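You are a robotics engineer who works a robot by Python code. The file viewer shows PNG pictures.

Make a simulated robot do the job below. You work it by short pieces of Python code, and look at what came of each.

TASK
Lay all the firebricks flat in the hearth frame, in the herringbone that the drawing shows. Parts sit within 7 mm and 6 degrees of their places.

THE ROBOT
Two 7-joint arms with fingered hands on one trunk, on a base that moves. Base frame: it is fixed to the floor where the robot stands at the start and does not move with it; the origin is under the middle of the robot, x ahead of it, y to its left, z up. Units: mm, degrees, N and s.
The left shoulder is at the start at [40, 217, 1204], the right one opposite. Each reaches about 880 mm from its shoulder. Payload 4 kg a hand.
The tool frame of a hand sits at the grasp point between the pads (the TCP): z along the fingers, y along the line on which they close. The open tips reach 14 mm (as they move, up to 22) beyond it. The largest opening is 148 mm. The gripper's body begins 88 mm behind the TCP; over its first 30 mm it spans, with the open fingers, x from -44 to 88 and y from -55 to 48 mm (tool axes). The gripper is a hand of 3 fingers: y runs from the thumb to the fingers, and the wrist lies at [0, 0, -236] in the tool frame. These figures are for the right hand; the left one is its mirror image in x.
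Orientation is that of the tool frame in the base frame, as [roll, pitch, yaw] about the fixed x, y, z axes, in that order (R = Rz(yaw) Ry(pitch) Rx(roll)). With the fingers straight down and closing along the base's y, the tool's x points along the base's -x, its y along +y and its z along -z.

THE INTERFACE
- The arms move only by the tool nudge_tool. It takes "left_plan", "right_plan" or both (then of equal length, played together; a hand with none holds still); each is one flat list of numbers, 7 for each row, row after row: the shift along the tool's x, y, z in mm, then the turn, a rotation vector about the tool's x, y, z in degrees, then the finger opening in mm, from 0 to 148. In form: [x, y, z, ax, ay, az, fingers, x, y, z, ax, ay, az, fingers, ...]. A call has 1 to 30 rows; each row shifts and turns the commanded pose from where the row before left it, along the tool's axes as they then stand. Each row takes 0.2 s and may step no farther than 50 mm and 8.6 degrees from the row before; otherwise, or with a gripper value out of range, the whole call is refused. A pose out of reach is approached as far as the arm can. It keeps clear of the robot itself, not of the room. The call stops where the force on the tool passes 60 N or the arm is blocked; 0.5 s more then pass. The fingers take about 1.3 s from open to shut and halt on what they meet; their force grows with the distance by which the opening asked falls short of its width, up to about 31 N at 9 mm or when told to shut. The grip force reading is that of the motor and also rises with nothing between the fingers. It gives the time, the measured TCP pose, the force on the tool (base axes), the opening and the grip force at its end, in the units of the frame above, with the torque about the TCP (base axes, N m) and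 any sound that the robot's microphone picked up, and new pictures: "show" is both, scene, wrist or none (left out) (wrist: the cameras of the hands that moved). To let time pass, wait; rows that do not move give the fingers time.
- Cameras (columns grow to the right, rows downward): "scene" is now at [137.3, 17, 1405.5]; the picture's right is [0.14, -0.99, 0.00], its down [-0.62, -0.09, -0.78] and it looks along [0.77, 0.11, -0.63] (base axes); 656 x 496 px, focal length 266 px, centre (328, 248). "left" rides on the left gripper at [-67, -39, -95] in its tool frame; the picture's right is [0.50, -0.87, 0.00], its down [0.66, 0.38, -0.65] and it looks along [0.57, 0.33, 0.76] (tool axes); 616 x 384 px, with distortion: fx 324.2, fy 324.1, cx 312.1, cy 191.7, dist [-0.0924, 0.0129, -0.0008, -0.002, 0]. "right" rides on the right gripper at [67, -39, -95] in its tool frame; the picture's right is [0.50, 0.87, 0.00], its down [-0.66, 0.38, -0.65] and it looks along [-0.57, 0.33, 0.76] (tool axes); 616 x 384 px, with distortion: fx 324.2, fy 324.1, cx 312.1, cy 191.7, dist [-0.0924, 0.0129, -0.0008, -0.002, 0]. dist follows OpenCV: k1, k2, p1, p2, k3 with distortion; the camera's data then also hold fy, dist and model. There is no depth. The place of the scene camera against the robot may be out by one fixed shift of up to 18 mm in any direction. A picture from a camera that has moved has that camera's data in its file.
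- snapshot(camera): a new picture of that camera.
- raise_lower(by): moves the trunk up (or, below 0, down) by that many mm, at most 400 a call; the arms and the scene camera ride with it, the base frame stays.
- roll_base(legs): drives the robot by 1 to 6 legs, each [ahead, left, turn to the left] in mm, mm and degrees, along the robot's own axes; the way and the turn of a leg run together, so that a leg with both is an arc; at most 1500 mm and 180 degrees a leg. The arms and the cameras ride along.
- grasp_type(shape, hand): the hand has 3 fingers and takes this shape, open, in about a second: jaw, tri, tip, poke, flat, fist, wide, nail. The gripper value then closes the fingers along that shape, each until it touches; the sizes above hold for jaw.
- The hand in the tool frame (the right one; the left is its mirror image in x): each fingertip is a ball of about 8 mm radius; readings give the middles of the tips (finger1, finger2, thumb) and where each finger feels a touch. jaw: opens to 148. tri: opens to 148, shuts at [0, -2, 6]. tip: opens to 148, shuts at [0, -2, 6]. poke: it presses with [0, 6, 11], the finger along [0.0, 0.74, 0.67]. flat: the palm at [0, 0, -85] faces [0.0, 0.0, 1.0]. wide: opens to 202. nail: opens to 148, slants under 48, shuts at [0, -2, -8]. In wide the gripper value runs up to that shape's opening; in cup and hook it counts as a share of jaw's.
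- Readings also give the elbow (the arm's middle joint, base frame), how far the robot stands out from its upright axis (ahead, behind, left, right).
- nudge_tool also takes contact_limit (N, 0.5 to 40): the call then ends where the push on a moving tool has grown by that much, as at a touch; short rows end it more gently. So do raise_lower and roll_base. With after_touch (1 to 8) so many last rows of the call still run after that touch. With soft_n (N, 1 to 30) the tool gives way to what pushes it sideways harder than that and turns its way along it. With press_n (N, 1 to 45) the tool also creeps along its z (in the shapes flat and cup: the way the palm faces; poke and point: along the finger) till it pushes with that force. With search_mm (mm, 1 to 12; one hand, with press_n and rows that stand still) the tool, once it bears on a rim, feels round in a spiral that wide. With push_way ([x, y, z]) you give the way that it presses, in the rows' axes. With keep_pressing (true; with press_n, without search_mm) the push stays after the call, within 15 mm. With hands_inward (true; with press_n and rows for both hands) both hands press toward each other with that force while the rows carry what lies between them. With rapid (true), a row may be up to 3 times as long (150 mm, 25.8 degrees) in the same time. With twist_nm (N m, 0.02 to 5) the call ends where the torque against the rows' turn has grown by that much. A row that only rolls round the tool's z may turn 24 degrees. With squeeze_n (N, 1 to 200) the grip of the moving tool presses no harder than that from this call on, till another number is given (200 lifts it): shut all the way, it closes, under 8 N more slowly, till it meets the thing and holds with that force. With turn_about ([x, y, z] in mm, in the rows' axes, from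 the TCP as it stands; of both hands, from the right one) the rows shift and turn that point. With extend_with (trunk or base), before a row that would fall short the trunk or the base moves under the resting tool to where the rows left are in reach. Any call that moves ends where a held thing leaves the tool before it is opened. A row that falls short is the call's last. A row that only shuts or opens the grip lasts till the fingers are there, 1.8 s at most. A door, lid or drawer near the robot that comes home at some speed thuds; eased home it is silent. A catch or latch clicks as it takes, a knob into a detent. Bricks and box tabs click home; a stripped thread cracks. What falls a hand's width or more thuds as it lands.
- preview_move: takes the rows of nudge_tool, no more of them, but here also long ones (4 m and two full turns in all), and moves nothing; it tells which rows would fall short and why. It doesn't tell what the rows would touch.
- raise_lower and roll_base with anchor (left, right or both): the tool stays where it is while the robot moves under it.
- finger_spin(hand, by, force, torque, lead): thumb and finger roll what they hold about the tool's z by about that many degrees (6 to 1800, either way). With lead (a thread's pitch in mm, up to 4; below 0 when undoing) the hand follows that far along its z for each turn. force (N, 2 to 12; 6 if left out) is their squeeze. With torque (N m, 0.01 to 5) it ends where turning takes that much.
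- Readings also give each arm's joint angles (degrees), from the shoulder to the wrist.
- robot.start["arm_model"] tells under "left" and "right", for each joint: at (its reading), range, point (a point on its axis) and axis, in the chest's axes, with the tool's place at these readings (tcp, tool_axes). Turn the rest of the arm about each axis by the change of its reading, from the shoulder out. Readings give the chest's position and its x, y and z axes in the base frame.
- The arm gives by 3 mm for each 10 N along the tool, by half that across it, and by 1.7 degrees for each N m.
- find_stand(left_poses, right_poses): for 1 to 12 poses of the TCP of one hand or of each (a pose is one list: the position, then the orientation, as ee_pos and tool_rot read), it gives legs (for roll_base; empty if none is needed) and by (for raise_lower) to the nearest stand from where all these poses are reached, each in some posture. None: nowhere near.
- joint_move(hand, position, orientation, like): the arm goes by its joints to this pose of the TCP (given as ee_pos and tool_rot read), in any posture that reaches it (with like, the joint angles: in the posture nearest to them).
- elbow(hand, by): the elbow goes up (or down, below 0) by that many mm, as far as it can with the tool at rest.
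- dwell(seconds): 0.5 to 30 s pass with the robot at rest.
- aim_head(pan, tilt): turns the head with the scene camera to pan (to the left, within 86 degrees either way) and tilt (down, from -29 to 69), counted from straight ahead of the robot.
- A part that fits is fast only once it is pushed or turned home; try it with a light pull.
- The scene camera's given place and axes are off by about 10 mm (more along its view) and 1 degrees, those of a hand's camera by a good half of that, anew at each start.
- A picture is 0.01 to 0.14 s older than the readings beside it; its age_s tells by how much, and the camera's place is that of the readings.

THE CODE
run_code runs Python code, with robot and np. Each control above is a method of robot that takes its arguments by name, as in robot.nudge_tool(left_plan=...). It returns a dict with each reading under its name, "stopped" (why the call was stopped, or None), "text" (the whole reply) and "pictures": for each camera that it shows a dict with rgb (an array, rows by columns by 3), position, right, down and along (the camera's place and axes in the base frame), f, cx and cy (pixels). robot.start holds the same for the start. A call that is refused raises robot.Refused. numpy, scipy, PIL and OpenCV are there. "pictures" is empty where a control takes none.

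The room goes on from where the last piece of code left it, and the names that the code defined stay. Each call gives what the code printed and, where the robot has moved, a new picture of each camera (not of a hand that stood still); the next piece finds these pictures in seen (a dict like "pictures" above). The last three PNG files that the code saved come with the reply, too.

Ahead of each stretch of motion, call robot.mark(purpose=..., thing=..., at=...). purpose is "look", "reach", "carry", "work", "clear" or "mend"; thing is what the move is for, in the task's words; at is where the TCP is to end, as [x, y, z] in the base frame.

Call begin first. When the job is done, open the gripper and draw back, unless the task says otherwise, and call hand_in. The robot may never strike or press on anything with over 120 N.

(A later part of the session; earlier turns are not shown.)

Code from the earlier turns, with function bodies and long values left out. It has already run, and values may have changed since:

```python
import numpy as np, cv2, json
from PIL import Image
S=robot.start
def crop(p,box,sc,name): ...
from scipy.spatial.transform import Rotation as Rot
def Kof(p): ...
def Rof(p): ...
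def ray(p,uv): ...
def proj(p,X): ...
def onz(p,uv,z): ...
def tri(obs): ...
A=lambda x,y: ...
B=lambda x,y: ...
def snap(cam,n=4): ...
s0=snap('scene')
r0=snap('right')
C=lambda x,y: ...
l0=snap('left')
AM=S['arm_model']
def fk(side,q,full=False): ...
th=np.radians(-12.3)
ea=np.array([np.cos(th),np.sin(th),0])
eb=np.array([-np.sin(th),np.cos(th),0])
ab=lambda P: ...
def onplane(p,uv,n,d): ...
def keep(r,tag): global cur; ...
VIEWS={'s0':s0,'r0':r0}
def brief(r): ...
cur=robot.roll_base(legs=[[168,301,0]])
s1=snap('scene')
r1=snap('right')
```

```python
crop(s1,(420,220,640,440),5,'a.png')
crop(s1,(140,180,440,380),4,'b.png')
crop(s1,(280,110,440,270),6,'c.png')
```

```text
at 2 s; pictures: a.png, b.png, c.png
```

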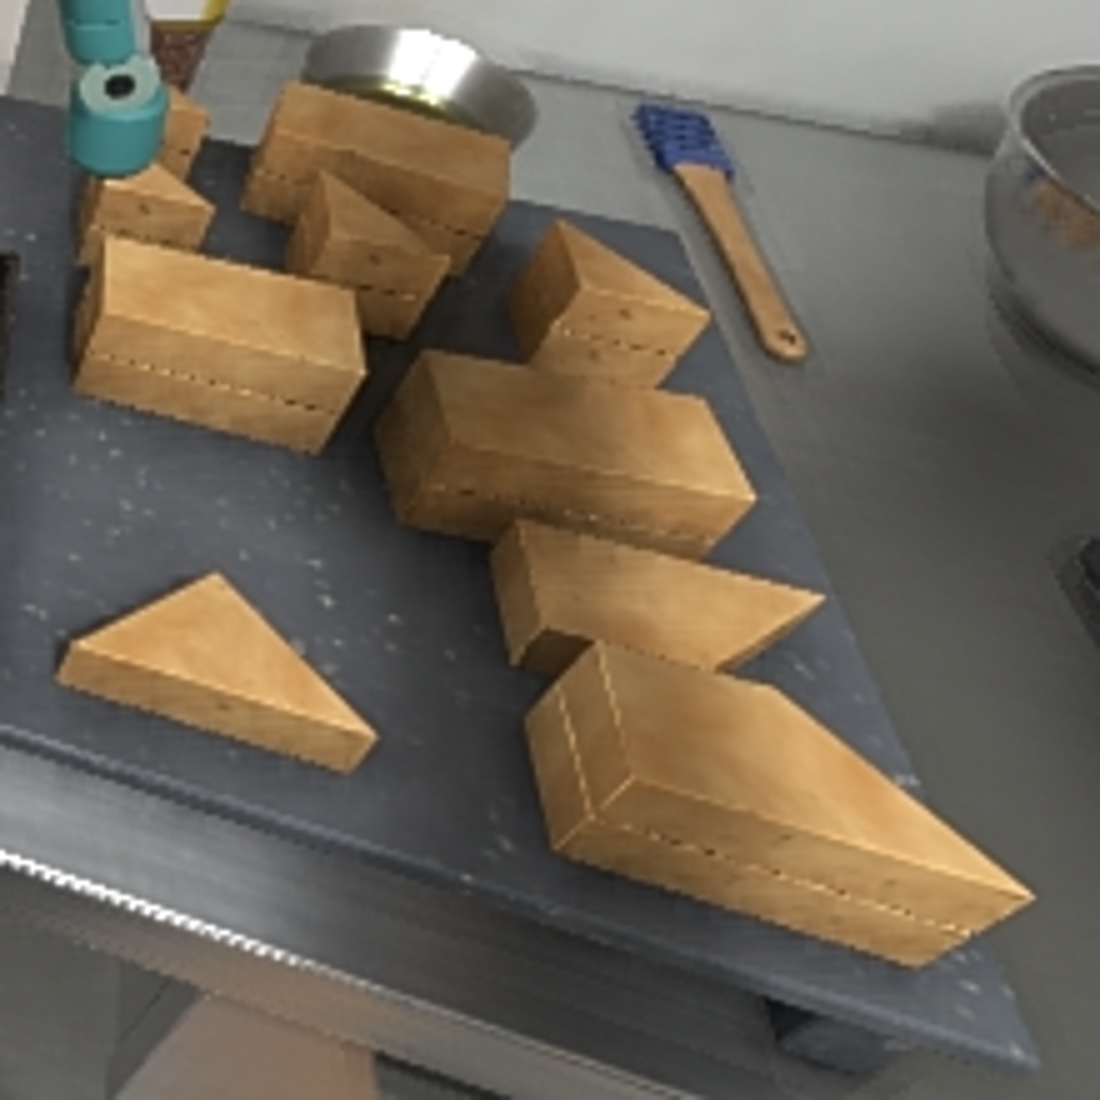

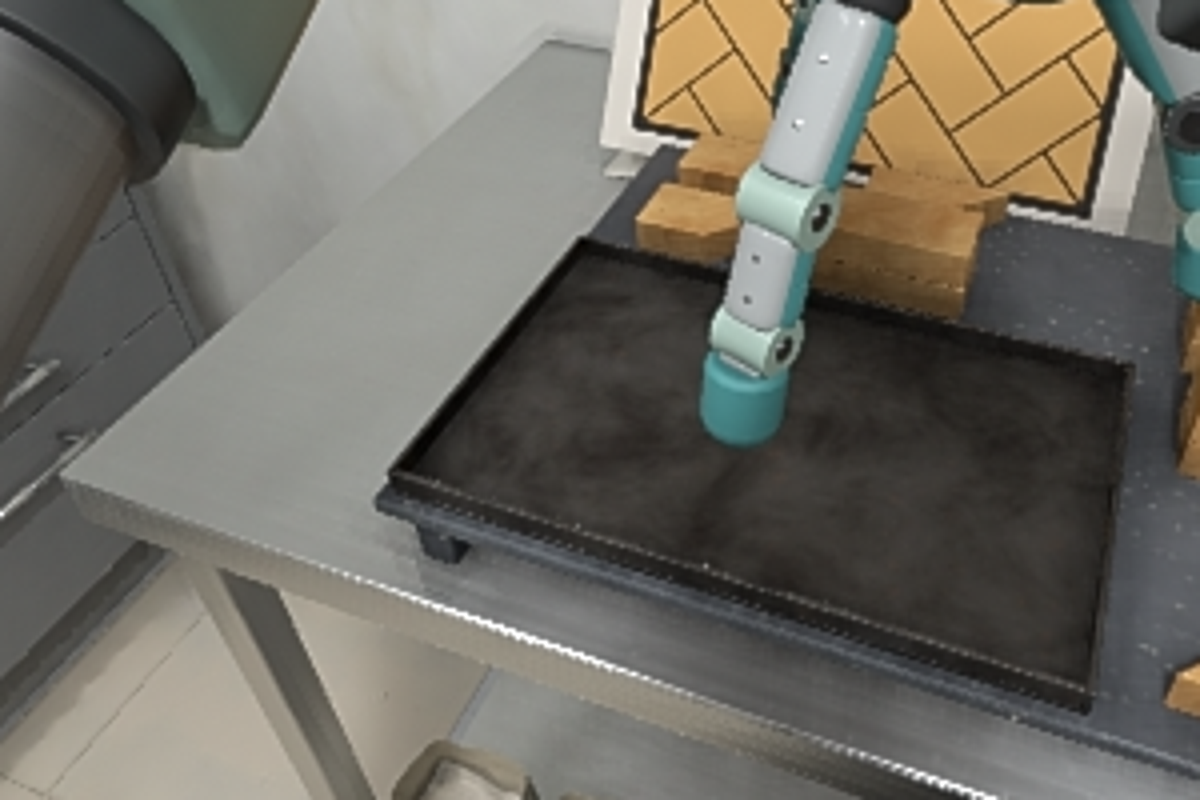

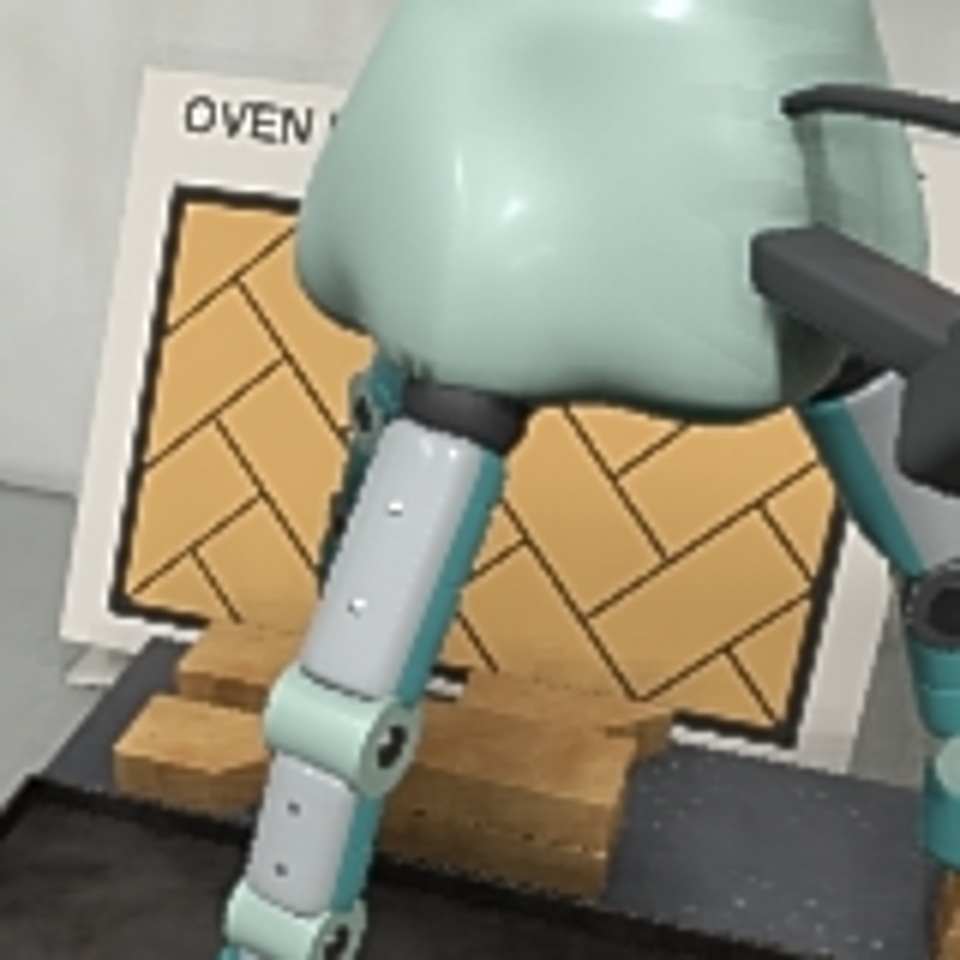

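```python
def CR(x0,y0,s): return lambda x,y:np.array([x0+x/s-.5,y0+y/s-.5])
D=CR(280,180,7);E=CR(420,220,5);F=CR(140,180,4);G=CR(0,0,2)
pts={'Ltrap tip':(D(828,773),E(1034,897)),'Ltrap NL':(D(498,688),E(632,775)),'Ltrap FL':(D(540,585),E(600,645)),'Ltrap FR':(D(700,620),E(772,688)),
'Ltrap tip bot':(D(805,880),E(918,968)),'Ltrap NL bot':(D(497,803),E(558,852)),
'Rtrap tip':(D(868,577),E(828,597)),'Rtrap FL':(D(585,517),E(519,520)),
'W FL':(D(535,355),E(425,350)),'W NL':(D(512,432),E(452,448)),'W NR':(D(802,468),E(757,497)),'W NL bot':(D(505,540),E(400,523)),
't far':(D(770,245),E(560,220)),'t right':(D(872,325),E(712,315)),'t left':(D(745,308),E(580,288)),
'T left':(D(48,612),E(72,642)),'T apex':(D(237,558),E(218,572)),'T left bot':(D(57,668),E(57,684)),
'slab FR':(D(988,290),E(678,232)),'slab NR':(D(878,945),E(1036,1055)),
'frame FR':(A(675,532),F(1134,367)),'frame FL':(A(278,450),F(582,236)),'frame NR':(A(530,726),F(1092,692)),'frame NR bot':(A(528,745),F(1088,712))}
for n,(a,b) in pts.items():
    X,e=tri([(s0,a),(s1,b)]); print(n,ab(X)[0],e)
print('right cam')
for n,a,b in [('frame FR',B(535,625),G(242,256)),('frame FL',B(842,785),G(662,508)),('frame NL',B(1066,683),G(884,357))]:
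    X,e=tri([(r0,a),(r1,b)]); print(n,ab(X)[0],e)
```

```text
Ltrap tip [ 518.    42.2 1007.9] [array([ 0.2, -0.5]), array([-0.3,  0.7])]
Ltrap NL [ 516.7  139.7 1009.2] [array([ 0.3, -0.6]), array([-0.4,  0.9])]
Ltrap FL [ 561.1  139.9 1011.7] [array([ 0.1, -0.2]), array([-0.1,  0.2])]
Ltrap FR [ 567.1   89.8 1007.5] [array([ 0. , -0.1]), array([-0. ,  0.1])]
Ltrap tip bot [519.   41.6 958. ] [array([-0.,  0.]), array([ 0. , -0.1])]
Ltrap NL bot [517.5 137.4 958. ] [array([ 0.3, -0.6]), array([-0.3,  0.8])]
Rtrap tip [634.6  43.6 983.7] [array([ 0.1, -0.2]), array([-0.1,  0.2])]
Rtrap FL [630.7 141.1 985.1] [array([ 0.2, -0.3]), array([-0.2,  0.4])]
W FL [ 682.4  176.  1011.6] [array([ 0.1, -0.2]), array([-0.1,  0.3])]
W NL [ 635.9  171.3 1009.4] [array([-0.1,  0.1]), array([ 0.1, -0.2])]
W NR [ 649.6   73.  1010.1] [array([-0.1,  0.3]), array([ 0.2, -0.4])]
W NL bot [637.3 171.  959.9] [array([ 0.1, -0.3]), array([-0.2,  0.3])]
t far [ 791.3  109.4 1010. ] [array([ 0. , -0.1]), array([-0.1,  0.1])]
t right [ 747.6   63.  1009.9] [array([ 0., -0.]), array([-0.,  0.])]
t left [ 745.8  110.2 1009. ] [array([ 0.2, -0.4]), array([-0.3,  0.6])]
T left [519.3 293.8 987. ] [array([ 0.2, -0.4]), array([-0.3,  0.6])]
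T apex [566.7 246.5 986.2] [array([ 0.2, -0.4]), array([-0.2,  0.5])]
T left bot [518.4 292.8 962. ] [array([ 0.2, -0.3]), array([-0.2,  0.4])]
slab FR [876.8  21.4 957. ] [array([ 0.1, -0.2]), array([-0.1,  0.3])]
slab NR [504.3  17.4 956.1] [array([ 0., -0.]), array([-0. ,  0.1])]
frame FR [718.4 327.6 978. ] [array([ 0.1, -0.2]), array([-0.1,  0.3])]
frame FL [725.9 690.3 971.1] [array([ 0.2, -0.4]), array([-0.2,  0.5])]
frame NR [505.7 325.6 975.2] [array([ 0.2, -0.3]), array([-0.2,  0.4])]
frame NR bot [501.1 325.2 965.2] [array([ 0.4, -0.6]), array([-0.4,  0.9])]
right cam
frame FR [703.4 319.1 972.1] [array([-1.1,  1.3]), array([ 1.8, -1.7])]
frame FL [708.4 676.3 970.5] [array([-0.1,  0.1]), array([ 0.1, -0.1])]
frame NL [490.9 675.2 971.3] [array([ 0.1, -0. ]), array([-0.2,  0.1])]
at 2 s; pictures: none, as the robot has not moved
```

```python
def W(a,b,z): return a*ea+b*eb+np.array([0,0,z])
def topdown(p,z,a0=480,a1=900,b0=0,b1=720,s=1.8,grid=50):
    aa=a1-(np.arange(int((a1-a0)*s))+.5)/s; bb=b1-(np.arange(int((b1-b0)*s))+.5)/s
    Bb,Aa=np.meshgrid(bb,aa); X=Aa[...,None]*ea+Bb[...,None]*eb+np.array([0,0,z])
    uv=proj(p,X.reshape(-1,3)).reshape(*Aa.shape,2).astype(np.float32)
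    im=cv2.remap(p['rgb'],uv[...,0],uv[...,1],cv2.INTER_CUBIC)
    if grid:
        for a in np.arange(np.ceil(a0/grid)*grid,a1,grid):
            for b in np.arange(np.ceil(b0/grid)*grid,b1,grid):
                cv2.drawMarker(im,(int((b1-b)*s),int((a1-a)*s)),(0,255,255),cv2.MARKER_CROSS,5,1)
            cv2.putText(im,str(int(a)),(0,int((a1-a)*s)),0,.4,(255,0,0),1)
        for b in np.arange(np.ceil(b0/grid)*grid,b1,grid): cv2.putText(im,str(int(b)),(int((b1-b)*s)-10,12),0,.4,(255,0,0),1)
    return im
def save(im,n): Image.fromarray(im).save(n)
save(topdown(s1,1009),'a.png'); save(topdown(r1,983,a0=650,b0=300,s=2.5),'b.png'); save(topdown(r0,1008,b1=400,s=2.2),'c.png')
```

```text
at 2 s; pictures: a.png, b.png, c.png
```

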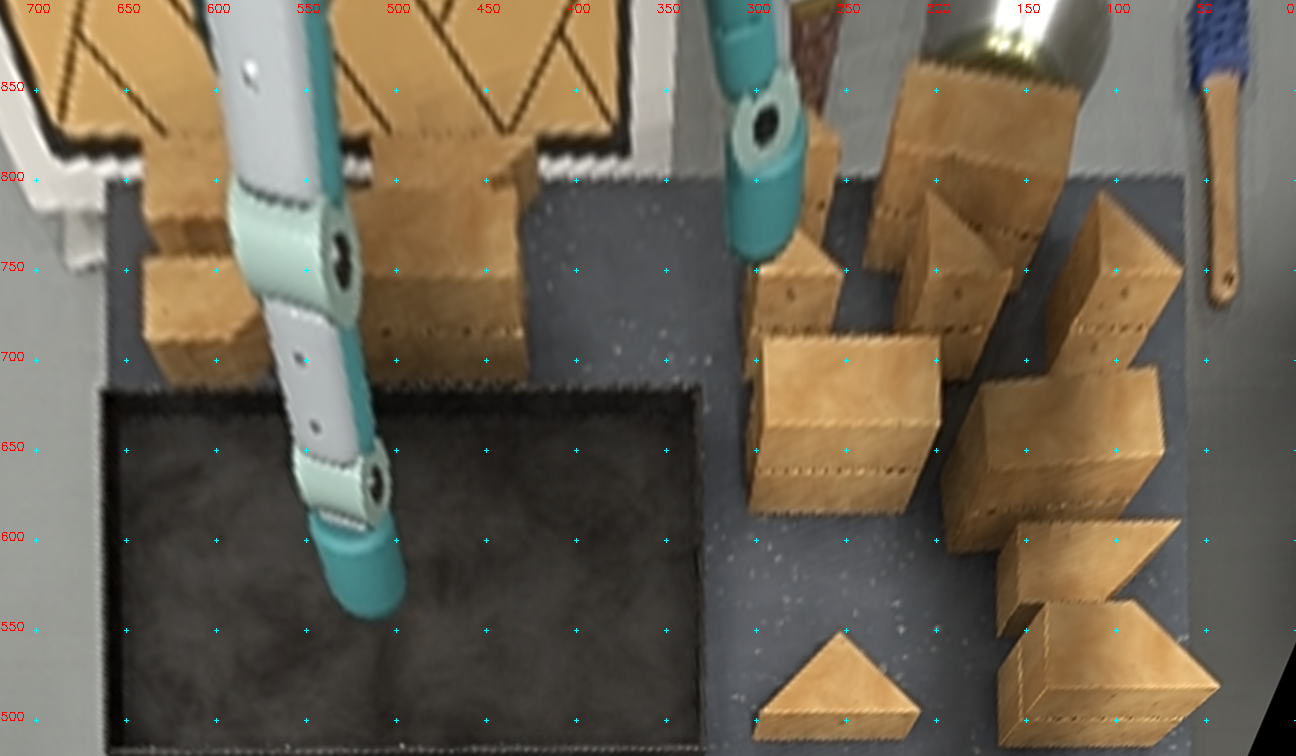

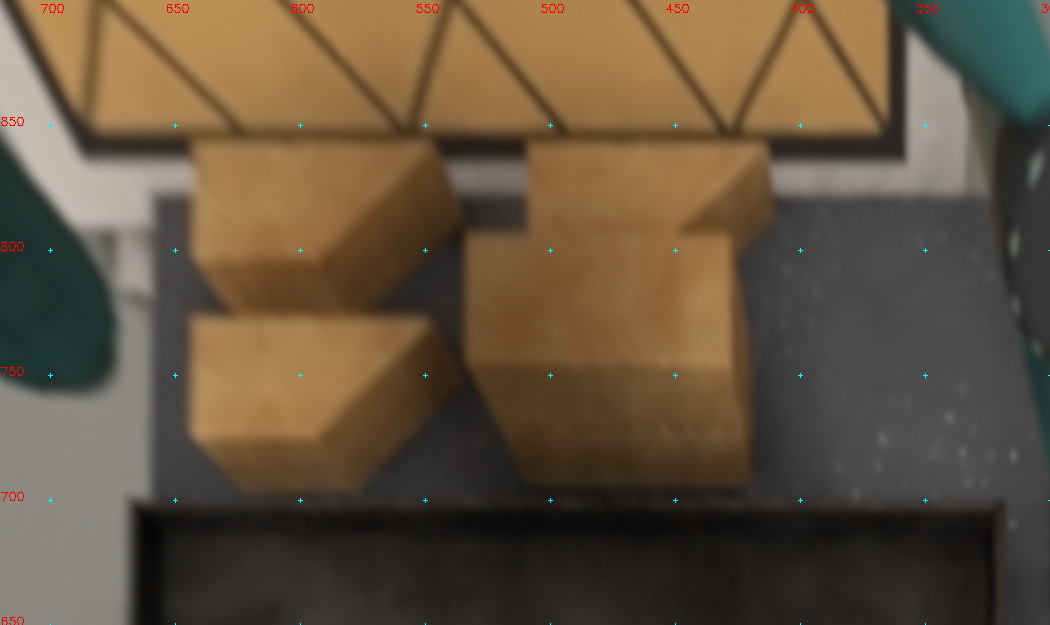

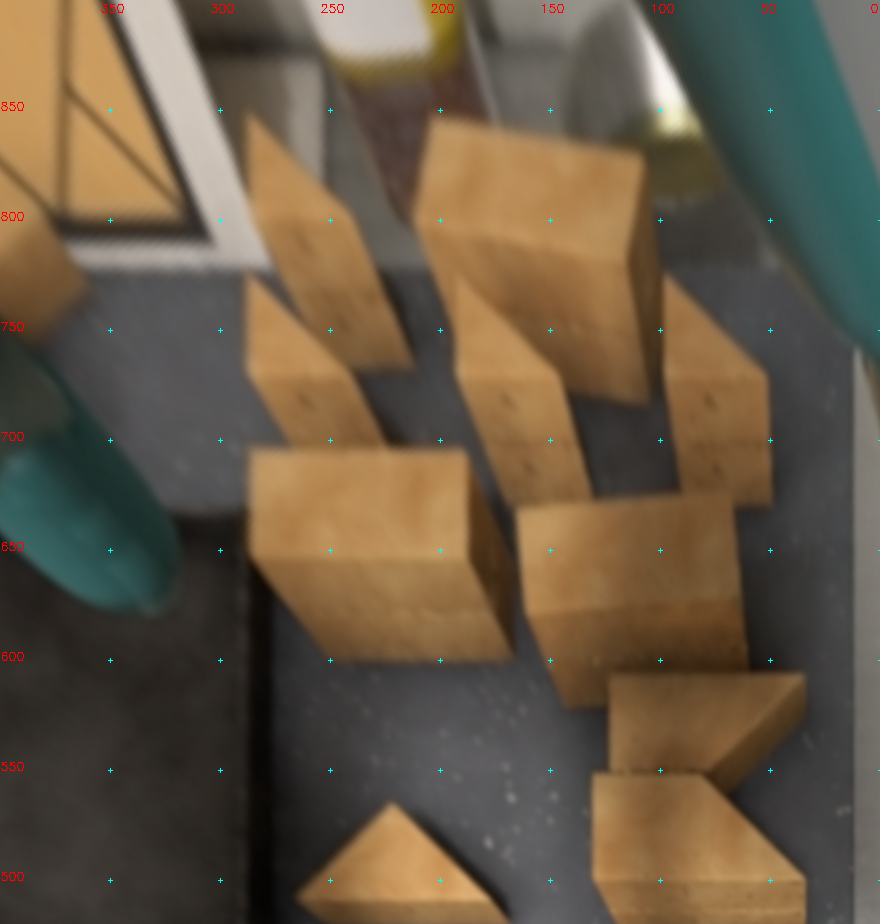

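```python
H0=CR(215,100,8);H1=CR(280,110,6)
pts={'dBL':(H0(125,670),H1(110,608)),'dBR':(H0(828,797),H1(793,745)),'v22':(H0(298,378),H1(286,357)),'v13':(H0(232,455),H1(217,420)),'v11':(H0(250,283),H1(238,278)),'v93':(H0(783,528),H1(762,503)),'v84':(H0(695,595),H1(666,557)),'boardBL':(H0(75,700),H1(60,637))}
Q=[]
for n,(a,b) in pts.items():
    X,e=tri([(s0,a),(s1,b)]); print(n,ab(X)[0],e);Q.append(ab(X)[0])
Q=np.array(Q);c=np.polyfit(Q[:,2],Q[:,0],1);print(c)
n=ea-c[0]*np.array([0,0,1.]); print('top',ab(onplane(s1,[H1(145,68),H1(925,175)],n,c[1])))
for a in (900,930,960): print('bottle',ab(onplane(s1,[G(948,292),G(905,475)],ea,a)), ab(onplane(r0,[B(265,690),B(230,900)],ea,a)))
X,e=tri([(s0,A(1020,445)),(s1,E(420,85))]);print('bowl',ab(X),e)
X,e=tri([(s0,C(940,160)),(s1,G(1263,188))]);print('bracket',ab(X),e)
X,e=tri([(r1,G(1020,428)),(s1,F(60,475))]);print('bench corner',ab(X),e)
X,e=tri([(s0,C(668,685)),(s1,G(990,900))]);print('handle?',ab(X),e)
X,e=tri([(s0,C(402,757)),(s1,G(493,848))]);print('foot',ab(X),e)
X,e=tri([(s0,C(377,720)),(s1,G(470,812))]);print('shelf corner',ab(X),e)
```

```text
dBL [888.3 730.5 959.2] [array([ 0.1, -0.2]), array([-0.1,  0.3])]
dBR [895.1 370.1 955.6] [array([ 0., -0.]), array([-0.,  0.])]
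v22 [ 961.3  656.  1082.6] [array([ 0. , -0.1]), array([-0. ,  0.1])]
v13 [ 947.   689.6 1048.4] [array([ 0.1, -0.3]), array([-0.1,  0.3])]
v11 [ 983.8  690.4 1113. ] [array([-0.1,  0.4]), array([ 0.1, -0.4])]
v93 [ 945.7  409.1 1052.2] [array([ 0. , -0.1]), array([-0.1,  0.1])]
v84 [ 936.   448.3 1020.4] [array([ 0.1, -0.2]), array([-0.1,  0.3])]
boardBL [877.2 756.  943.2] [array([-0. ,  0.1]), array([ 0. , -0.1])]
[  0.6 319. ]
top [[1033.   760.8 1195.5]
 [1026.1  371.2 1184. ]]
bottle [[ 900.   286.2 1213.1]
 [ 900.   263.9  967.8]] [[ 900.   219.5  974.7]
 [ 900.   239.1 1121.9]]
bottle [[ 930.   282.3 1204.6]
 [ 930.   259.   948.4]] [[ 930.   229.1  957.4]
 [ 930.   249.7 1112.1]]
bottle [[ 960.   278.3 1196. ]
 [ 960.   254.1  928.9]] [[ 960.   238.7  940.1]
 [ 960.   260.3 1102.3]]
bowl [[985.9 119.4 949.3]] [array([-0.1,  0.4]), array([ 0.2, -0.5])]
bracket [[1097.8  -17.5 1302.7]] [array([-0.2,  0.6]), array([ 0.5, -0.8])]
bench corner [[466.  900.8 916.2]] [array([0.9, 3.6]), array([1.2, 2.5])]
handle? [[458.4 155.5 844.8]] [array([-0.1,  0.2]), array([ 0.1, -0.3])]
foot [[502.6 877.1  41.3]] [array([ 0.3, -0.3]), array([-0.3,  0.4])]
shelf corner [[513.4 908.5 183.8]] [array([ 0.2, -0.2]), array([-0.2,  0.3])]
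at 2 s; pictures: none, as the robot has not moved
```

```python
from scipy.optimize import least_squares
TH0=-12.3
def Rtool(psi):
    # psi: azimuth of tool y, from bench normal (deg, ccw); tool z down
    t=np.radians(psi+TH0); y=np.array([np.cos(t),np.sin(t),0]); z=np.array([0,0,-1.]); return np.c_[np.cross(y,z),y,z]
RNG=np.array(AM['right']['range'])
def ik(Pc,Rc,q0,w=0.02):
    def f(q):
        P,R=fk('right',q); return np.r_[P-Pc,200*Rot.from_matrix(R@Rc.T).as_rotvec(),w*(q[:3]-q0[:3])]
    lo=RNG[:,0].copy();hi=RNG[:,1].copy();lo[6]=-720;hi[6]=720
    r=least_squares(f,np.clip(q0,lo+.1,hi-.1),bounds=(lo,hi)); return r.x,np.linalg.norm(r.fun[:6])
def chest(ac,bc,phi,zc):
    Rz=Rot.from_euler('z',phi+TH0,degrees=True).as_matrix(); return W(ac,bc,zc)+Rz@np.array([6.,0,0]),Rz
q0=np.array([90,30,-70,90,-90,110,30.])
for st in [(150,567,24,1300),(150,567,5,1300)]:
    pc,Rz=chest(*st); sh=pc+Rz@np.array([34.3,-217.4,0]); print(st,ab(sh))
    for a,b,z in [(518,238,984),(518,238,1060),(524,85,1009),(742,83,984),(813,160,984),(816,273,984),(820,465,984),(820,600,984),(750,600,984),(685,655,984),(510,640,990),(510,500,1030),(510,360,1030),(600,380,1070)]:
        q,e=ik(Rz.T@(W(a,b,z)-pc),Rz.T@Rtool(180),q0); print((a,b,z),round(np.linalg.norm(W(a,b,z+236)-sh)),q.round(0),round(e,1), fk('right',q,True)[2][3][2].round()+st[3])
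```

```text
(150, 567, 24, 1300) [[ 275.2  384.8 1300. ]]
(518, 238, 984) 295 [  69.  105.  -95.  139. -129.   83.   36.] 0.0 1322.0
(518, 238, 1060) 284 [  81.  109.  -85.  141. -123.  104.   24.] 0.0 1316.0
(524, 85, 1009) 393 [  75.  120.  -96.  117. -116.   84.   -3.] 0.0 1337.0
(742, 83, 984) 562 [  72.   86.  -86.   71. -113.   91.  -19.] 0.0 1285.0
(813, 160, 984) 588 [  72.   72.  -80.   60. -121.   98.  -18.] 0.0 1262.0
(816, 273, 984) 558 [  73.   66.  -79.   72. -126.  100.   -1.] 0.0 1254.0
(820, 465, 984) 556 [  74.   46.  -77.   72. -135.  107.   15.] 0.0 1233.0
(820, 600, 984) 591 [  76.   27.  -76.   59. -140.  109.   19.] 0.0 1227.0
(750, 600, 984) 527 [  74.   34.  -78.   82. -139.  111.   35.] 0.0 1222.0
(685, 655, 984) 497 [  74.   29.  -80.   91. -141.  113.   48.] 0.0 1215.0
(510, 640, 990) 355 [  72.   27.  -85.  126. -145.  119.   81.] 0.0 1202.0
(510, 500, 1030) 264 [  74.   51.  -80.  144. -137.  119.   75.] 3.4 1239.0
(510, 360, 1030) 239 [  78.   84.  -87.  144. -126.  104.   52.] 19.8 1288.0
(600, 380, 1070) 325 [  79.   76.  -77.  132. -128.  115.   41.] 0.0 1287.0
(150, 567, 5, 1300) [[ 209.1  353.9 1300. ]]
(518, 238, 984) 340 [  71.   76.  -86.  129. -133.   99.   29.] 0.0 1264.0
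(518, 238, 1060) 330 [  78.   77.  -78.  131. -128.  113.   22.] 0.0 1285.0
(524, 85, 1009) 418 [  75.   91.  -86.  112. -123.   96.   -3.] 0.0 1296.0
(742, 83, 984) 603 [  74.   54.  -75.   53. -131.  104.  -29.] 0.0 1244.0
(813, 160, 984) 639 [  78.   34.  -72.   27. -137.  104.  -36.] 0.0 1245.0
(816, 273, 984) 617 [  77.   31.  -74.   45. -138.  107.  -17.] 0.0 1235.0
(820, 465, 984) 626 [  78.   11.  -75.   40. -142.  108.   -3.] 0.0 1233.0
(820, 600, 984) 663 [  81.  -12.  -75.   11. -139.   99.   -2.] 11.5 1255.0
(750, 600, 984) 600 [  76.    4.  -78.   55. -143.  111.   18.] 0.0 1222.0
(685, 655, 984) 569 [  75.    2.  -80.   68. -144.  114.   32.] 0.0 1215.0
(510, 640, 990) 422 [  73.    8.  -86.  111. -146.  120.   66.] 0.0 1199.0
(510, 500, 1030) 336 [  76.   30.  -81.  130. -140.  122.   61.] 0.0 1228.0
(510, 360, 1030) 303 [  75.   56.  -80.  137. -136.  116.   46.] 0.0 1248.0
(600, 380, 1070) 392 [  80.   48.  -75.  118. -136.  124.   30.] 0.0 1261.0
at 2 s; pictures: none, as the robot has not moved
```

```python
def leg_to(a,b,phi):
    x,y,h=cur['robot x, y, heading']; T=W(a,b,0)[:2]; h1=phi+TH0
    d=Rot.from_euler('z',-h,degrees=True).as_matrix()[:2,:2]@(T-[x,y]); t=np.radians(h1-h)
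    V=np.eye(2) if abs(t)<1e-6 else np.array([[np.sin(t),-(1-np.cos(t))],[1-np.cos(t),np.sin(t)]])/t
    v=np.linalg.solve(V,d); return [float(v[0]),float(v[1]),float(h1-h)]
def rsnap(tag,n=4):
    ps=[robot.snapshot(camera='right') for i in range(n)]
    p=dict(ps[-1]['pictures']['right']); p['rgb']=np.clip(np.mean([q['pictures']['right']['rgb'].astype(float) for q in ps],0)+.5,0,255).astype(np.uint8)
    r=ps[-1] if 'right_ee_pos' in ps[-1] else cur
    p['tcp']=np.array(r['right_ee_pos']);p['rpy']=np.array(r['right_tool_rot']);p['tips']=np.array(r['right_fingertips']);p['tag']=tag
    VIEWS[tag]=p; return p
r1['tips']=np.array(cur['right_fingertips']);r0['tips']=r1['tips'];VIEWS['r1']=r1;VIEWS['s1']=s1
L=leg_to(148,575,21);print(L)
robot.mark(purpose='reach',thing='firebricks',at=[646,590,1316])
cur=robot.roll_base(legs=[L]);brief(cur)
cur=robot.raise_lower(by=100);brief(cur);print(cur['robot x, y, heading'],cur['chest position'])
r2=rsnap('r2');s2=snap('scene');VIEWS['s2']=s2
print(robot.snapshot(camera='right').keys())
```

```text
[119.82137986138062, 220.05481904061446, 8.399999999999999]
t 5.1 stopped None | pos [647.5, 586.4, 1216.5] rot [180.0, 0.0, -171.9] F [0.2, 0.1, 0.4] T [0.02, -0.02, 0.01] w 148.1 gf 0.0
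t 7.0 stopped None | pos [647.5, 587.4, 1316.7] rot [-179.9, -0.1, -171.8] F [-0.7, -0.3, -0.2] T [-0.02, 0.01, 0.01] w 148.1 gf 0.1
[271.1, 530.8, 8.4] [274.5, 533.4, 1306.1]
scene diff 1.1580012101037522 [array([ 403. ,  567.8, 1507.4]), array([ 403. ,  567.8, 1507.4])]
dict_keys(['stopped', 'text', 'taken', 'pictures'])
at 7 s; pictures: scene, right, left
```

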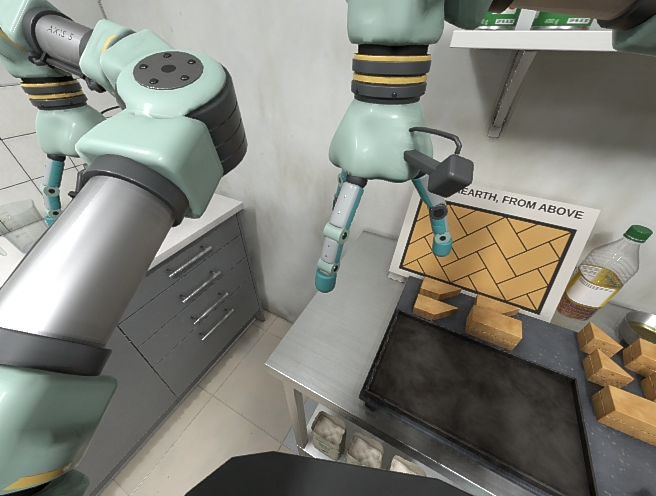

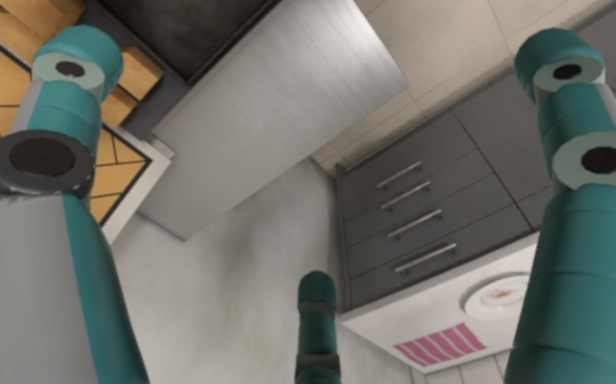

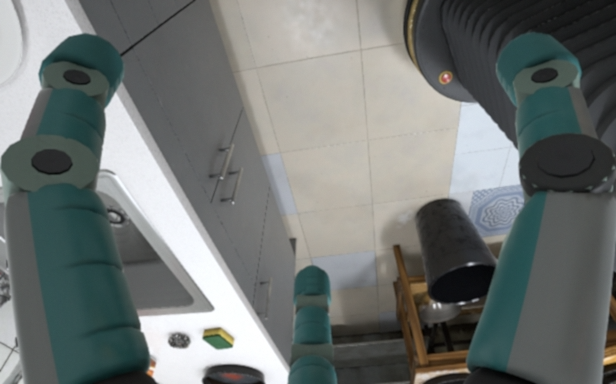

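```python
def Rrpy(r): return Rot.from_euler('xyz',r,degrees=True).as_matrix()
def pose(): return np.array(cur['right_ee_pos'],float),Rrpy(cur['right_tool_rot'])
def psi_of(R): return (np.degrees(np.arctan2(R[1,1],R[0,1]))-TH0)%360
OPEN=[148.]
def rows_from(P0,R0,seq):
    rows=[];P=P0;R=R0
    for Pn,Rn,g in seq:
        rows+=list(R.T@(Pn-P))+list(np.degrees(Rot.from_matrix(R.T@Rn).as_rotvec()))+[float(np.clip(g,0,148))]; P=Pn;R=Rn
    return [float(x) for x in rows]
def path(wps,vmax=44,wmax=8.0,acc=14,rnd=30,vend=0,P0=None,R0=None):
    """wps: list of (a,b,z,psi,opening); corners rounded; returns pose sequence"""
    if P0 is None: P0,R0=pose()
    p0=psi_of(R0); p0+=360*np.round((wps[0][3]-p0)/360)
    K=np.array([list(ab(P0)[0])+[p0,OPEN[0]]]+[list(w) for w in wps],float)
    sc=np.array([1,1,1,vmax/wmax,0.0])
    def ln(d): return np.maximum(np.linalg.norm(np.atleast_2d(d)[:,:3],axis=1),np.abs(np.atleast_2d(d)[:,3])*sc[3])
    pts=[K[0]]
    for i in range(1,len(K)-1):
        d0=K[i-1]-K[i];d1=K[i+1]-K[i];l0=ln(d0)[0];l1=ln(d1)[0]
        rr=rnd[i-1] if hasattr(rnd,'__len__') else rnd
        r=min(rr,l0*(.5 if i>1 else .95),l1*(.5 if i<len(K)-2 else .95)); A_=K[i]+d0*r/max(l0,1e-9);B_=K[i]+d1*r/max(l1,1e-9)
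        for t in np.linspace(0,1,12): pts.append((1-t)**2*A_+2*t*(1-t)*K[i]+t*t*B_)
    pts.append(K[-1]);pts=np.array(pts)
    s=np.r_[0,np.cumsum(ln(np.diff(pts,axis=0))+1e-6)];Lt=s[-1]
    n=1
    while True:
        v=np.minimum(np.minimum(acc*(np.arange(n)+.7),vend+acc*(np.arange(n)[::-1]+.5)),vmax)
        if v.sum()>=Lt: break
        n+=1
    ss=np.cumsum(v)*Lt/v.sum()
    Q=np.array([np.interp(ss,s,pts[:,j]) for j in range(5)]).T
    E0=Rot.from_matrix(R0@Rtool(p0).T).as_rotvec()
    seq=[(W(*q[:3]),Rot.from_rotvec(E0*(1-x/Lt)).as_matrix()@Rtool(q[3]),q[4]) for q,x in zip(Q,ss)]
    return seq
def prev(wps,**k):
    P0,R0=pose(); seq=path(wps,**k); r=robot.preview_move(right_plan=rows_from(P0,R0,seq)); print(len(seq),'rows:',r['text'])
def state():
    P,R=pose(); print('t',cur['time_s'],'stop:',cur['stopped'],'| ab',ab(P)[0],'psi %.1f'%psi_of(R),'tilt',np.round(np.degrees(ab(R[:,2])[0,:2]),2).tolist(),'F',ab(np.array(cur['right_force']))[0],'w',cur['right_gripper_width'],'gf',cur['right_gripper_force'],'q',np.round(cur['right_joint angles']).tolist())
def run(seq,P0=None,R0=None,**k):
    global cur
    if P0 is None: P0,R0=pose()
    cur=robot.nudge_tool(right_plan=rows_from(P0,R0,seq),**k); OPEN[0]=seq[-1][2]; state()
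    ex=[l for l in cur['text'].split('\n') if not any(l.startswith(x) for x in ('time_s','left_','right_ee','right_tool','right_force','right_torque','right_gripper','right_shape','right_fingertips','right_joint','right_elbow','trunk tr','robot x','stands','chest','head'))]
    if ex: print('  >>',ex)
    return cur
def go(wps,purpose,thing,nk={},**k):
    seq=path(wps,**k); assert len(seq)<=30,len(seq)
    robot.mark(purpose=purpose,thing=thing,at=[float(round(x,1)) for x in seq[-1][0]])
    return run(seq,**nk)
# nominal hand camera in tool frame
Rt=Rrpy(r0['rpy']); CAMP=np.array([67.,-39,-95]); print(Rt.T@(r0['position']-r0['tcp']),np.round(Rof(r0)@Rt,4).tolist())
for p in (r1,r2): Rt=Rrpy(p['rpy']);print(np.round(Rt.T@(p['position']-p['tcp']),2).tolist(),np.round(Rof(p)@Rt,4).tolist())
def fake(a,b,z,psi):
    R=Rtool(psi);p=dict(r0);p['position']=W(a,b,z)+R@CAMP;M=Rof(r0)@Rrpy(r0['rpy'])@R.T;p['right'],p['down'],p['along']=M;return p
FC=np.array([W(492,319,972),W(706,319,972),W(708,677,972),W(492,676,972)])
for v in [(560,330,1130,120),(555,300,1130,120),(555,320,1180,120),(518,238,1040,120)]: print(v,proj(fake(*v),FC).round().tolist())
prev([(570,470,1240,116,148),(555,310,1150,120,148)],rnd=100)
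```

```text
[ 67.9 -39.  -95.2] [[0.5011, 0.8654, -0.0012], [-0.6533, 0.3774, -0.6563], [-0.5675, 0.3296, 0.7545]]
[67.53, -38.3, -95.36] [[0.5005, 0.8657, -0.0015], [-0.6542, 0.3771, -0.6556], [-0.567, 0.3292, 0.7551]]
[65.52, -37.93, -95.12] [[0.4996, 0.8662, -0.0014], [-0.6566, 0.3777, -0.6529], [-0.5651, 0.3271, 0.7574]]
(560, 330, 1130, 120) [[389.0, -13.0], [164.0, 125.0], [341.0, 306.0], [486.0, 261.0]]
(555, 300, 1130, 120) [[399.0, 31.0], [183.0, 151.0], [347.0, 315.0], [486.0, 274.0]]
(555, 320, 1180, 120) [[377.0, -7.0], [184.0, 110.0], [339.0, 283.0], [471.0, 238.0]]
(518, 238, 1040, 120) [[408.0, 184.0], [174.0, 277.0], [347.0, 391.0], [489.0, 360.0]]
14 rows: every row is in reach
right fingertips at the last pose, as now bent (base frame): [[526.0, 202.0, 1146.0], [661.0, 245.0, 1146.0], [631.0, 106.0, 1145.0]]
at 7 s; pictures: scene
```

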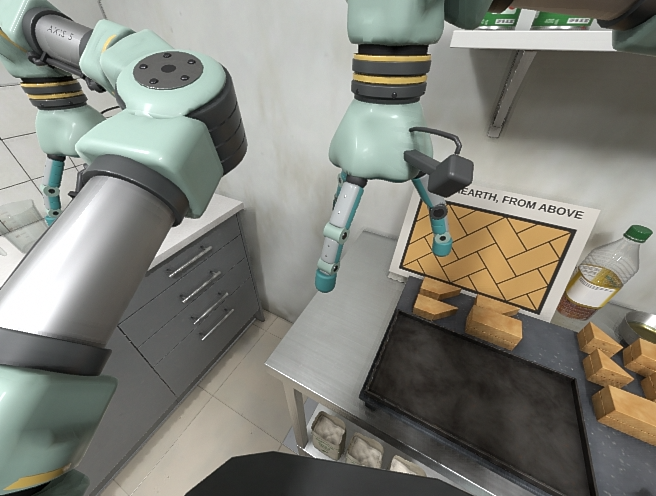

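```python
go([(570,470,1240,116,148),(553,295,1125,120,148)],'reach','large triangular firebrick',rnd=100)
p=rsnap('v1'); s3=snap('scene');VIEWS['s3']=s3
crop(p,(0,0,616,384),2.2,'a.png')
Rt=Rrpy(p['rpy']);print(np.round(Rt.T@(p['position']-p['tcp']),2).tolist(),np.round(Rof(p)@Rt,4).tolist())
```

```text
t 10.5 stop: None | ab [ 552.1  294.1 1123.9] psi 120.1 tilt [-0.1, 0.17] F [-0.1  0.7 -0.1] w 148.1 gf 0.0 q [118.0, 91.0, -104.0, 136.0, -123.0, 124.0, 84.0]
  >> ["right joints allow a turn about the tool's z of: [80.0, -250.0]"]
scene diff 1.1574249556020284 [array([ 401.4,  564.8, 1507.4]), array([ 401.4,  564.8, 1507.4])]
[66.97, -38.14, -96.13] [[0.4995, 0.8663, -0.0008], [-0.6552, 0.3771, -0.6546], [-0.5668, 0.3275, 0.756]]
at 10 s; pictures: scene, right, a.png
```

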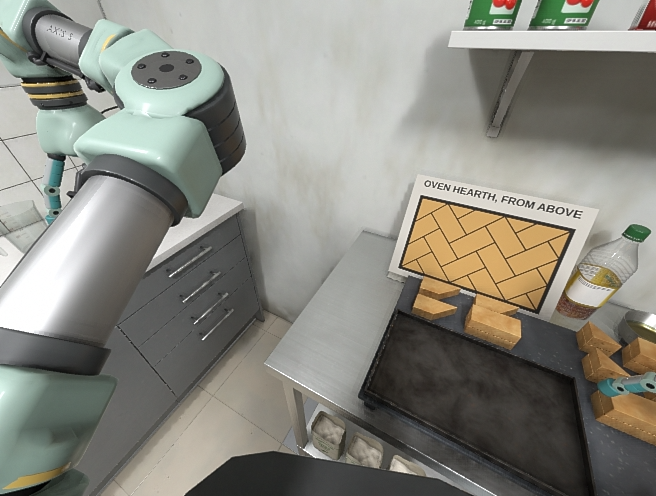

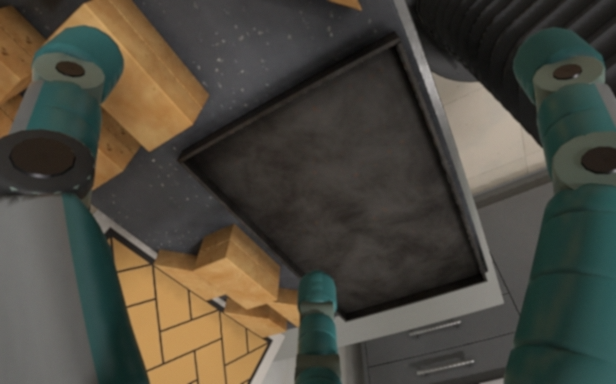

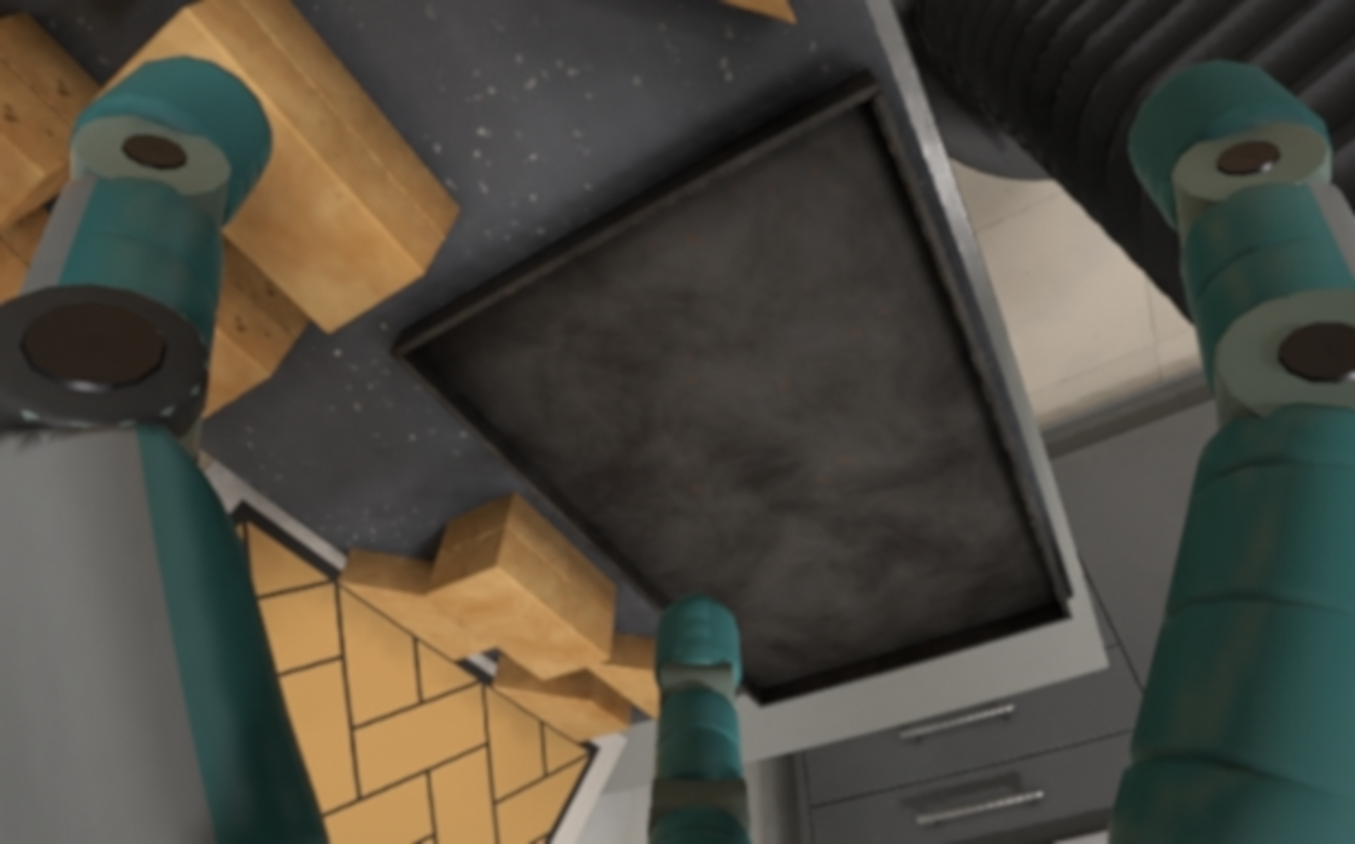

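```python
from scipy.ndimage import map_coordinates, gaussian_filter
MAB=np.array([ea,eb,[0,0,1.]])   # base->ab
def inset(poly,d):
    poly=np.array(poly,float);n=len(poly);L=[]
    for i in range(n):
        e=poly[(i+1)%n]-poly[i];nn=np.array([-e[1],e[0]])/np.linalg.norm(e);L.append((nn,nn@poly[i]+d))
    return np.array([np.linalg.solve(np.array([L[i-1][0],L[i][0]]),[L[i-1][1],L[i][1]]) for i in range(n)])
NOM={'W':[(-1,-.5),(1,-.5),(1,.5),(-1,.5)],'L':[(-1,-.5),(1,-.5),(0,.5),(-1,.5)],'R':[(-1,-.5),(0,-.5),(1,.5),(-1,.5)],
     's':[(-.293,-.293),(.707,-.293),(-.293,.707)],'T':[(-1,-.414),(1,-.414),(0,.586)]}
GP=dict(w=50.,j=2.,T=25.,zs=957.,zf=959.,zr=972.,fa=600.,fb=498.,fy=-0.3,fL=362.,fW=220.,ft=4.)
def R2(d): t=np.radians(d); return np.array([[np.cos(t),-np.sin(t)],[np.sin(t),np.cos(t)]])
_pc={}
def shape(k,g=None):
    g=g or GP; key=(k,g['w'],g['j'])
    if key not in _pc: _pc[key]=inset(np.array(NOM[k])*g['w'],g['j']/2)
    return _pc[key]
def poly(o,g=None): return shape(o['k'],g)@R2(o['yaw']).T+[o['a'],o['b']]
def zrange(o,g=None):
    g=g or GP
    if 'z0' in o: return o['z0'],o['z0']+g['T']
    z0=(g['zf'] if o.get('laid') else g['zs'])+o.get('lv',0)*g['T']; return z0,z0+g['T']
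OBJ={}
def add(n,k,a,b,yaw,cnt=1):
    for i in range(cnt): OBJ[n+(str(i) if cnt>1 else '')]=dict(k=k,a=a,b=b,yaw=yaw,lv=i,pile=n)
add('L','L',524,83,-90,2);add('Ra','R',592,84,-90);add('Wa','W',648,113,-85,2);add('Wb','W',670,237,-90,2)
add('ta','s',742,83,-90,2);add('tb','s',742,178,-90,2);add('tc','s',744,273,-90,2);add('td','s',816,273,-90,2)
add('Wc','W',813,160,-99,2);add('T','T',524,238,-90);add('Wd','W',752,470,-90,2)
add('Rb','R',749,595,-90);add('Rc','R',819,595,-90);add('Rd','R',819,461,-90)
def framerect(g,ins):
    h=np.array([g['fW']/2-ins,g['fL']/2-ins]); return (np.array([(-1,-1),(1,-1),(1,1),(-1,1)])*h)@R2(g['fy']).T+[g['fa'],g['fb']]
def prisms(objs,g):
    Ps=[(n,poly(o,g),*zrange(o,g)) for n,o in objs.items()]
    O=framerect(g,0);I=framerect(g,g['ft'])
    for i in range(4): Ps.append(('rim%d'%i,np.array([O[i],O[(i+1)%4],I[(i+1)%4],I[i]]),g['zs'],g['zr']))
    return Ps
def hidden(c,X,Ps,eps=.35):
    X=np.atleast_2d(X);d=X-c;hid=np.zeros(len(X),bool)
    for n,pl,z0,z1 in Ps:
        e=np.roll(pl,-1,0)-pl;N=np.c_[e[:,1],-e[:,0],0*e[:,0]];N/=np.linalg.norm(N,axis=1)[:,None]
        D_=np.r_[(N[:,:2]*pl).sum(1),z1,-z0]-eps;N=np.r_[N,[[0,0,1],[0,0,-1]]]
        num=D_-N@c;den=d@N.T
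        with np.errstate(all='ignore'): t=num/den
        t0=np.where(den<0,t,-9).max(1);t1=np.where(den>0,t,9).min(1)
        hid|=(t0<t1)&(t0<1)&(t1>0)
    return hid
MOUNT={'right':np.zeros(6),'scene':np.zeros(6)}
def camab(p,m=None,dv=None):
    """camera (position, R) in ab coordinates with the mount correction"""
    m=MOUNT['right' if 'dist' in p else 'scene'] if m is None else m
    if '_R' not in p: p['_R']=Rof(p)@MAB.T;p['_c']=MAB@p['position']
    R=p['_R'];c=p['_c']+R.T@m[3:];R=Rot.from_rotvec(np.radians(m[:3])).as_matrix()@R
    dv=p.get('dv') if dv is None else dv
    if dv is not None: c=c+dv[3:];R=R@Rot.from_rotvec(np.radians(dv[:3])).as_matrix().T
    return c,R
def pj(p,X,cr=None):
    c,R=cr or camab(p); Y=(np.atleast_2d(X)-c)@R.T; z=np.maximum(Y[:,2],1e-3);x=Y[:,0]/z;y=Y[:,1]/z
    if 'dist' in p:
        k1,k2,p1,p2,k3=p['dist']; r2=np.minimum(x*x+y*y,3);f=1+k1*r2+k2*r2**2
        x,y=x*f+2*p1*x*y+p2*(r2+2*x*x), y*f+p1*(r2+2*y*y)+2*p2*x*y
    return np.c_[p['f']*x+p['cx']+PO,p.get('fy',p['f'])*y+p['cy']+PO]
PO=-.5
def nrm(p,uv):
    uv=np.array(uv,float).reshape(-1,1,2)-PO
    return cv2.undistortPointsIter(uv,Kof(p),np.array(p.get('dist',np.zeros(5)),float),None,None,(3,50,1e-9)).reshape(-1,2)
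def back(p,uv,z):
    c,R=camab(p);n=nrm(p,uv);v=np.c_[n,np.ones(len(n))]@R;return c+v*((z-c[2])/v[:,2])[:,None]
def seg(eid,objs,g):
    n,kind,i=eid
    if n=='frame':
        pl=framerect(g,0 if kind[0]=='o' else g['ft']);z0=g['zs'] if kind[0]=='o' else g['zf'];z1=g['zr'];kind=kind[1]
    else: pl=poly(objs[n],g);z0,z1=zrange(objs[n],g)
    a=pl[i];b=pl[(i+1)%len(pl)]
    return {'t':([*a,z1],[*b,z1]),'b':([*a,z0],[*b,z0]),'v':([*a,z0],[*a,z1])}[kind]
def edges(objs,names=None,frame=True):
    E_=[]
    for n,o in objs.items():
        if names is not None and n not in names: continue
        top=not any(q.get('pile')==o.get('pile') and q.get('lv',0)>o.get('lv',0) for q in objs.values()) or 'pile' not in o
        for i in range(len(NOM[o['k']])):
            if top: E_.append((n,'t',i))
            if o.get('lv',0)==0: E_.append((n,'b',i))
            E_.append((n,'v',i))
    if frame: E_+=[('frame',k,i) for k in ('ot','ob','it','ib') for i in range(4)]
    return E_
def overlay(p,name,objs=None,g=None,sc=2.2,box=None,meas=None,extra=None,gain=1):
    objs=objs if objs is not None else p.get('objs',OBJ);g=g or GP;cr=camab(p);Ps=prisms(objs,g)
    h,w=p['rgb'].shape[:2];box=box or (0,0,w,h)
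    im=np.clip(255*(p['rgb']/255.)**(1/gain),0,255).astype(np.uint8)
    im=np.array(Image.fromarray(im).crop(box).resize((int((box[2]-box[0])*sc),int((box[3]-box[1])*sc)),Image.BICUBIC))
    T_=lambda uv:(uv+.5-box[:2])*sc-.5
    for e in edges(objs):
        a,b=map(np.array,seg(e,objs,g));X=a+(b-a)*np.linspace(0,1,max(3,int(np.linalg.norm(b-a)/2.5)))[:,None]
        ok=~hidden(cr[0],X,Ps)&((X-cr[0])@cr[1][2]>20)
        for u in T_(pj(p,X[ok],cr)):
            if abs(u).max()<5000: cv2.circle(im,(int(round(u[0])),int(round(u[1]))),1,(255,0,255) if e[0]=='frame' else (0,0,255),-1)
    for m in meas or []:
        for u in T_(m['uv']): cv2.circle(im,(int(round(u[0])),int(round(u[1]))),1,(0,255,0),-1)
    for pl in extra or []:
        cv2.polylines(im,[np.round(T_(pj(p,pl,cr))).astype(np.int32)],True,(255,0,0),1,cv2.LINE_AA)
    save(im,name)
for k in VIEWS: VIEWS[k]['objs']=OBJ
overlay(VIEWS['v1'],'a.png');overlay(r1,'b.png');overlay(r0,'c.png')
```

```text
at 10 s; pictures: a.png, b.png, c.png
```

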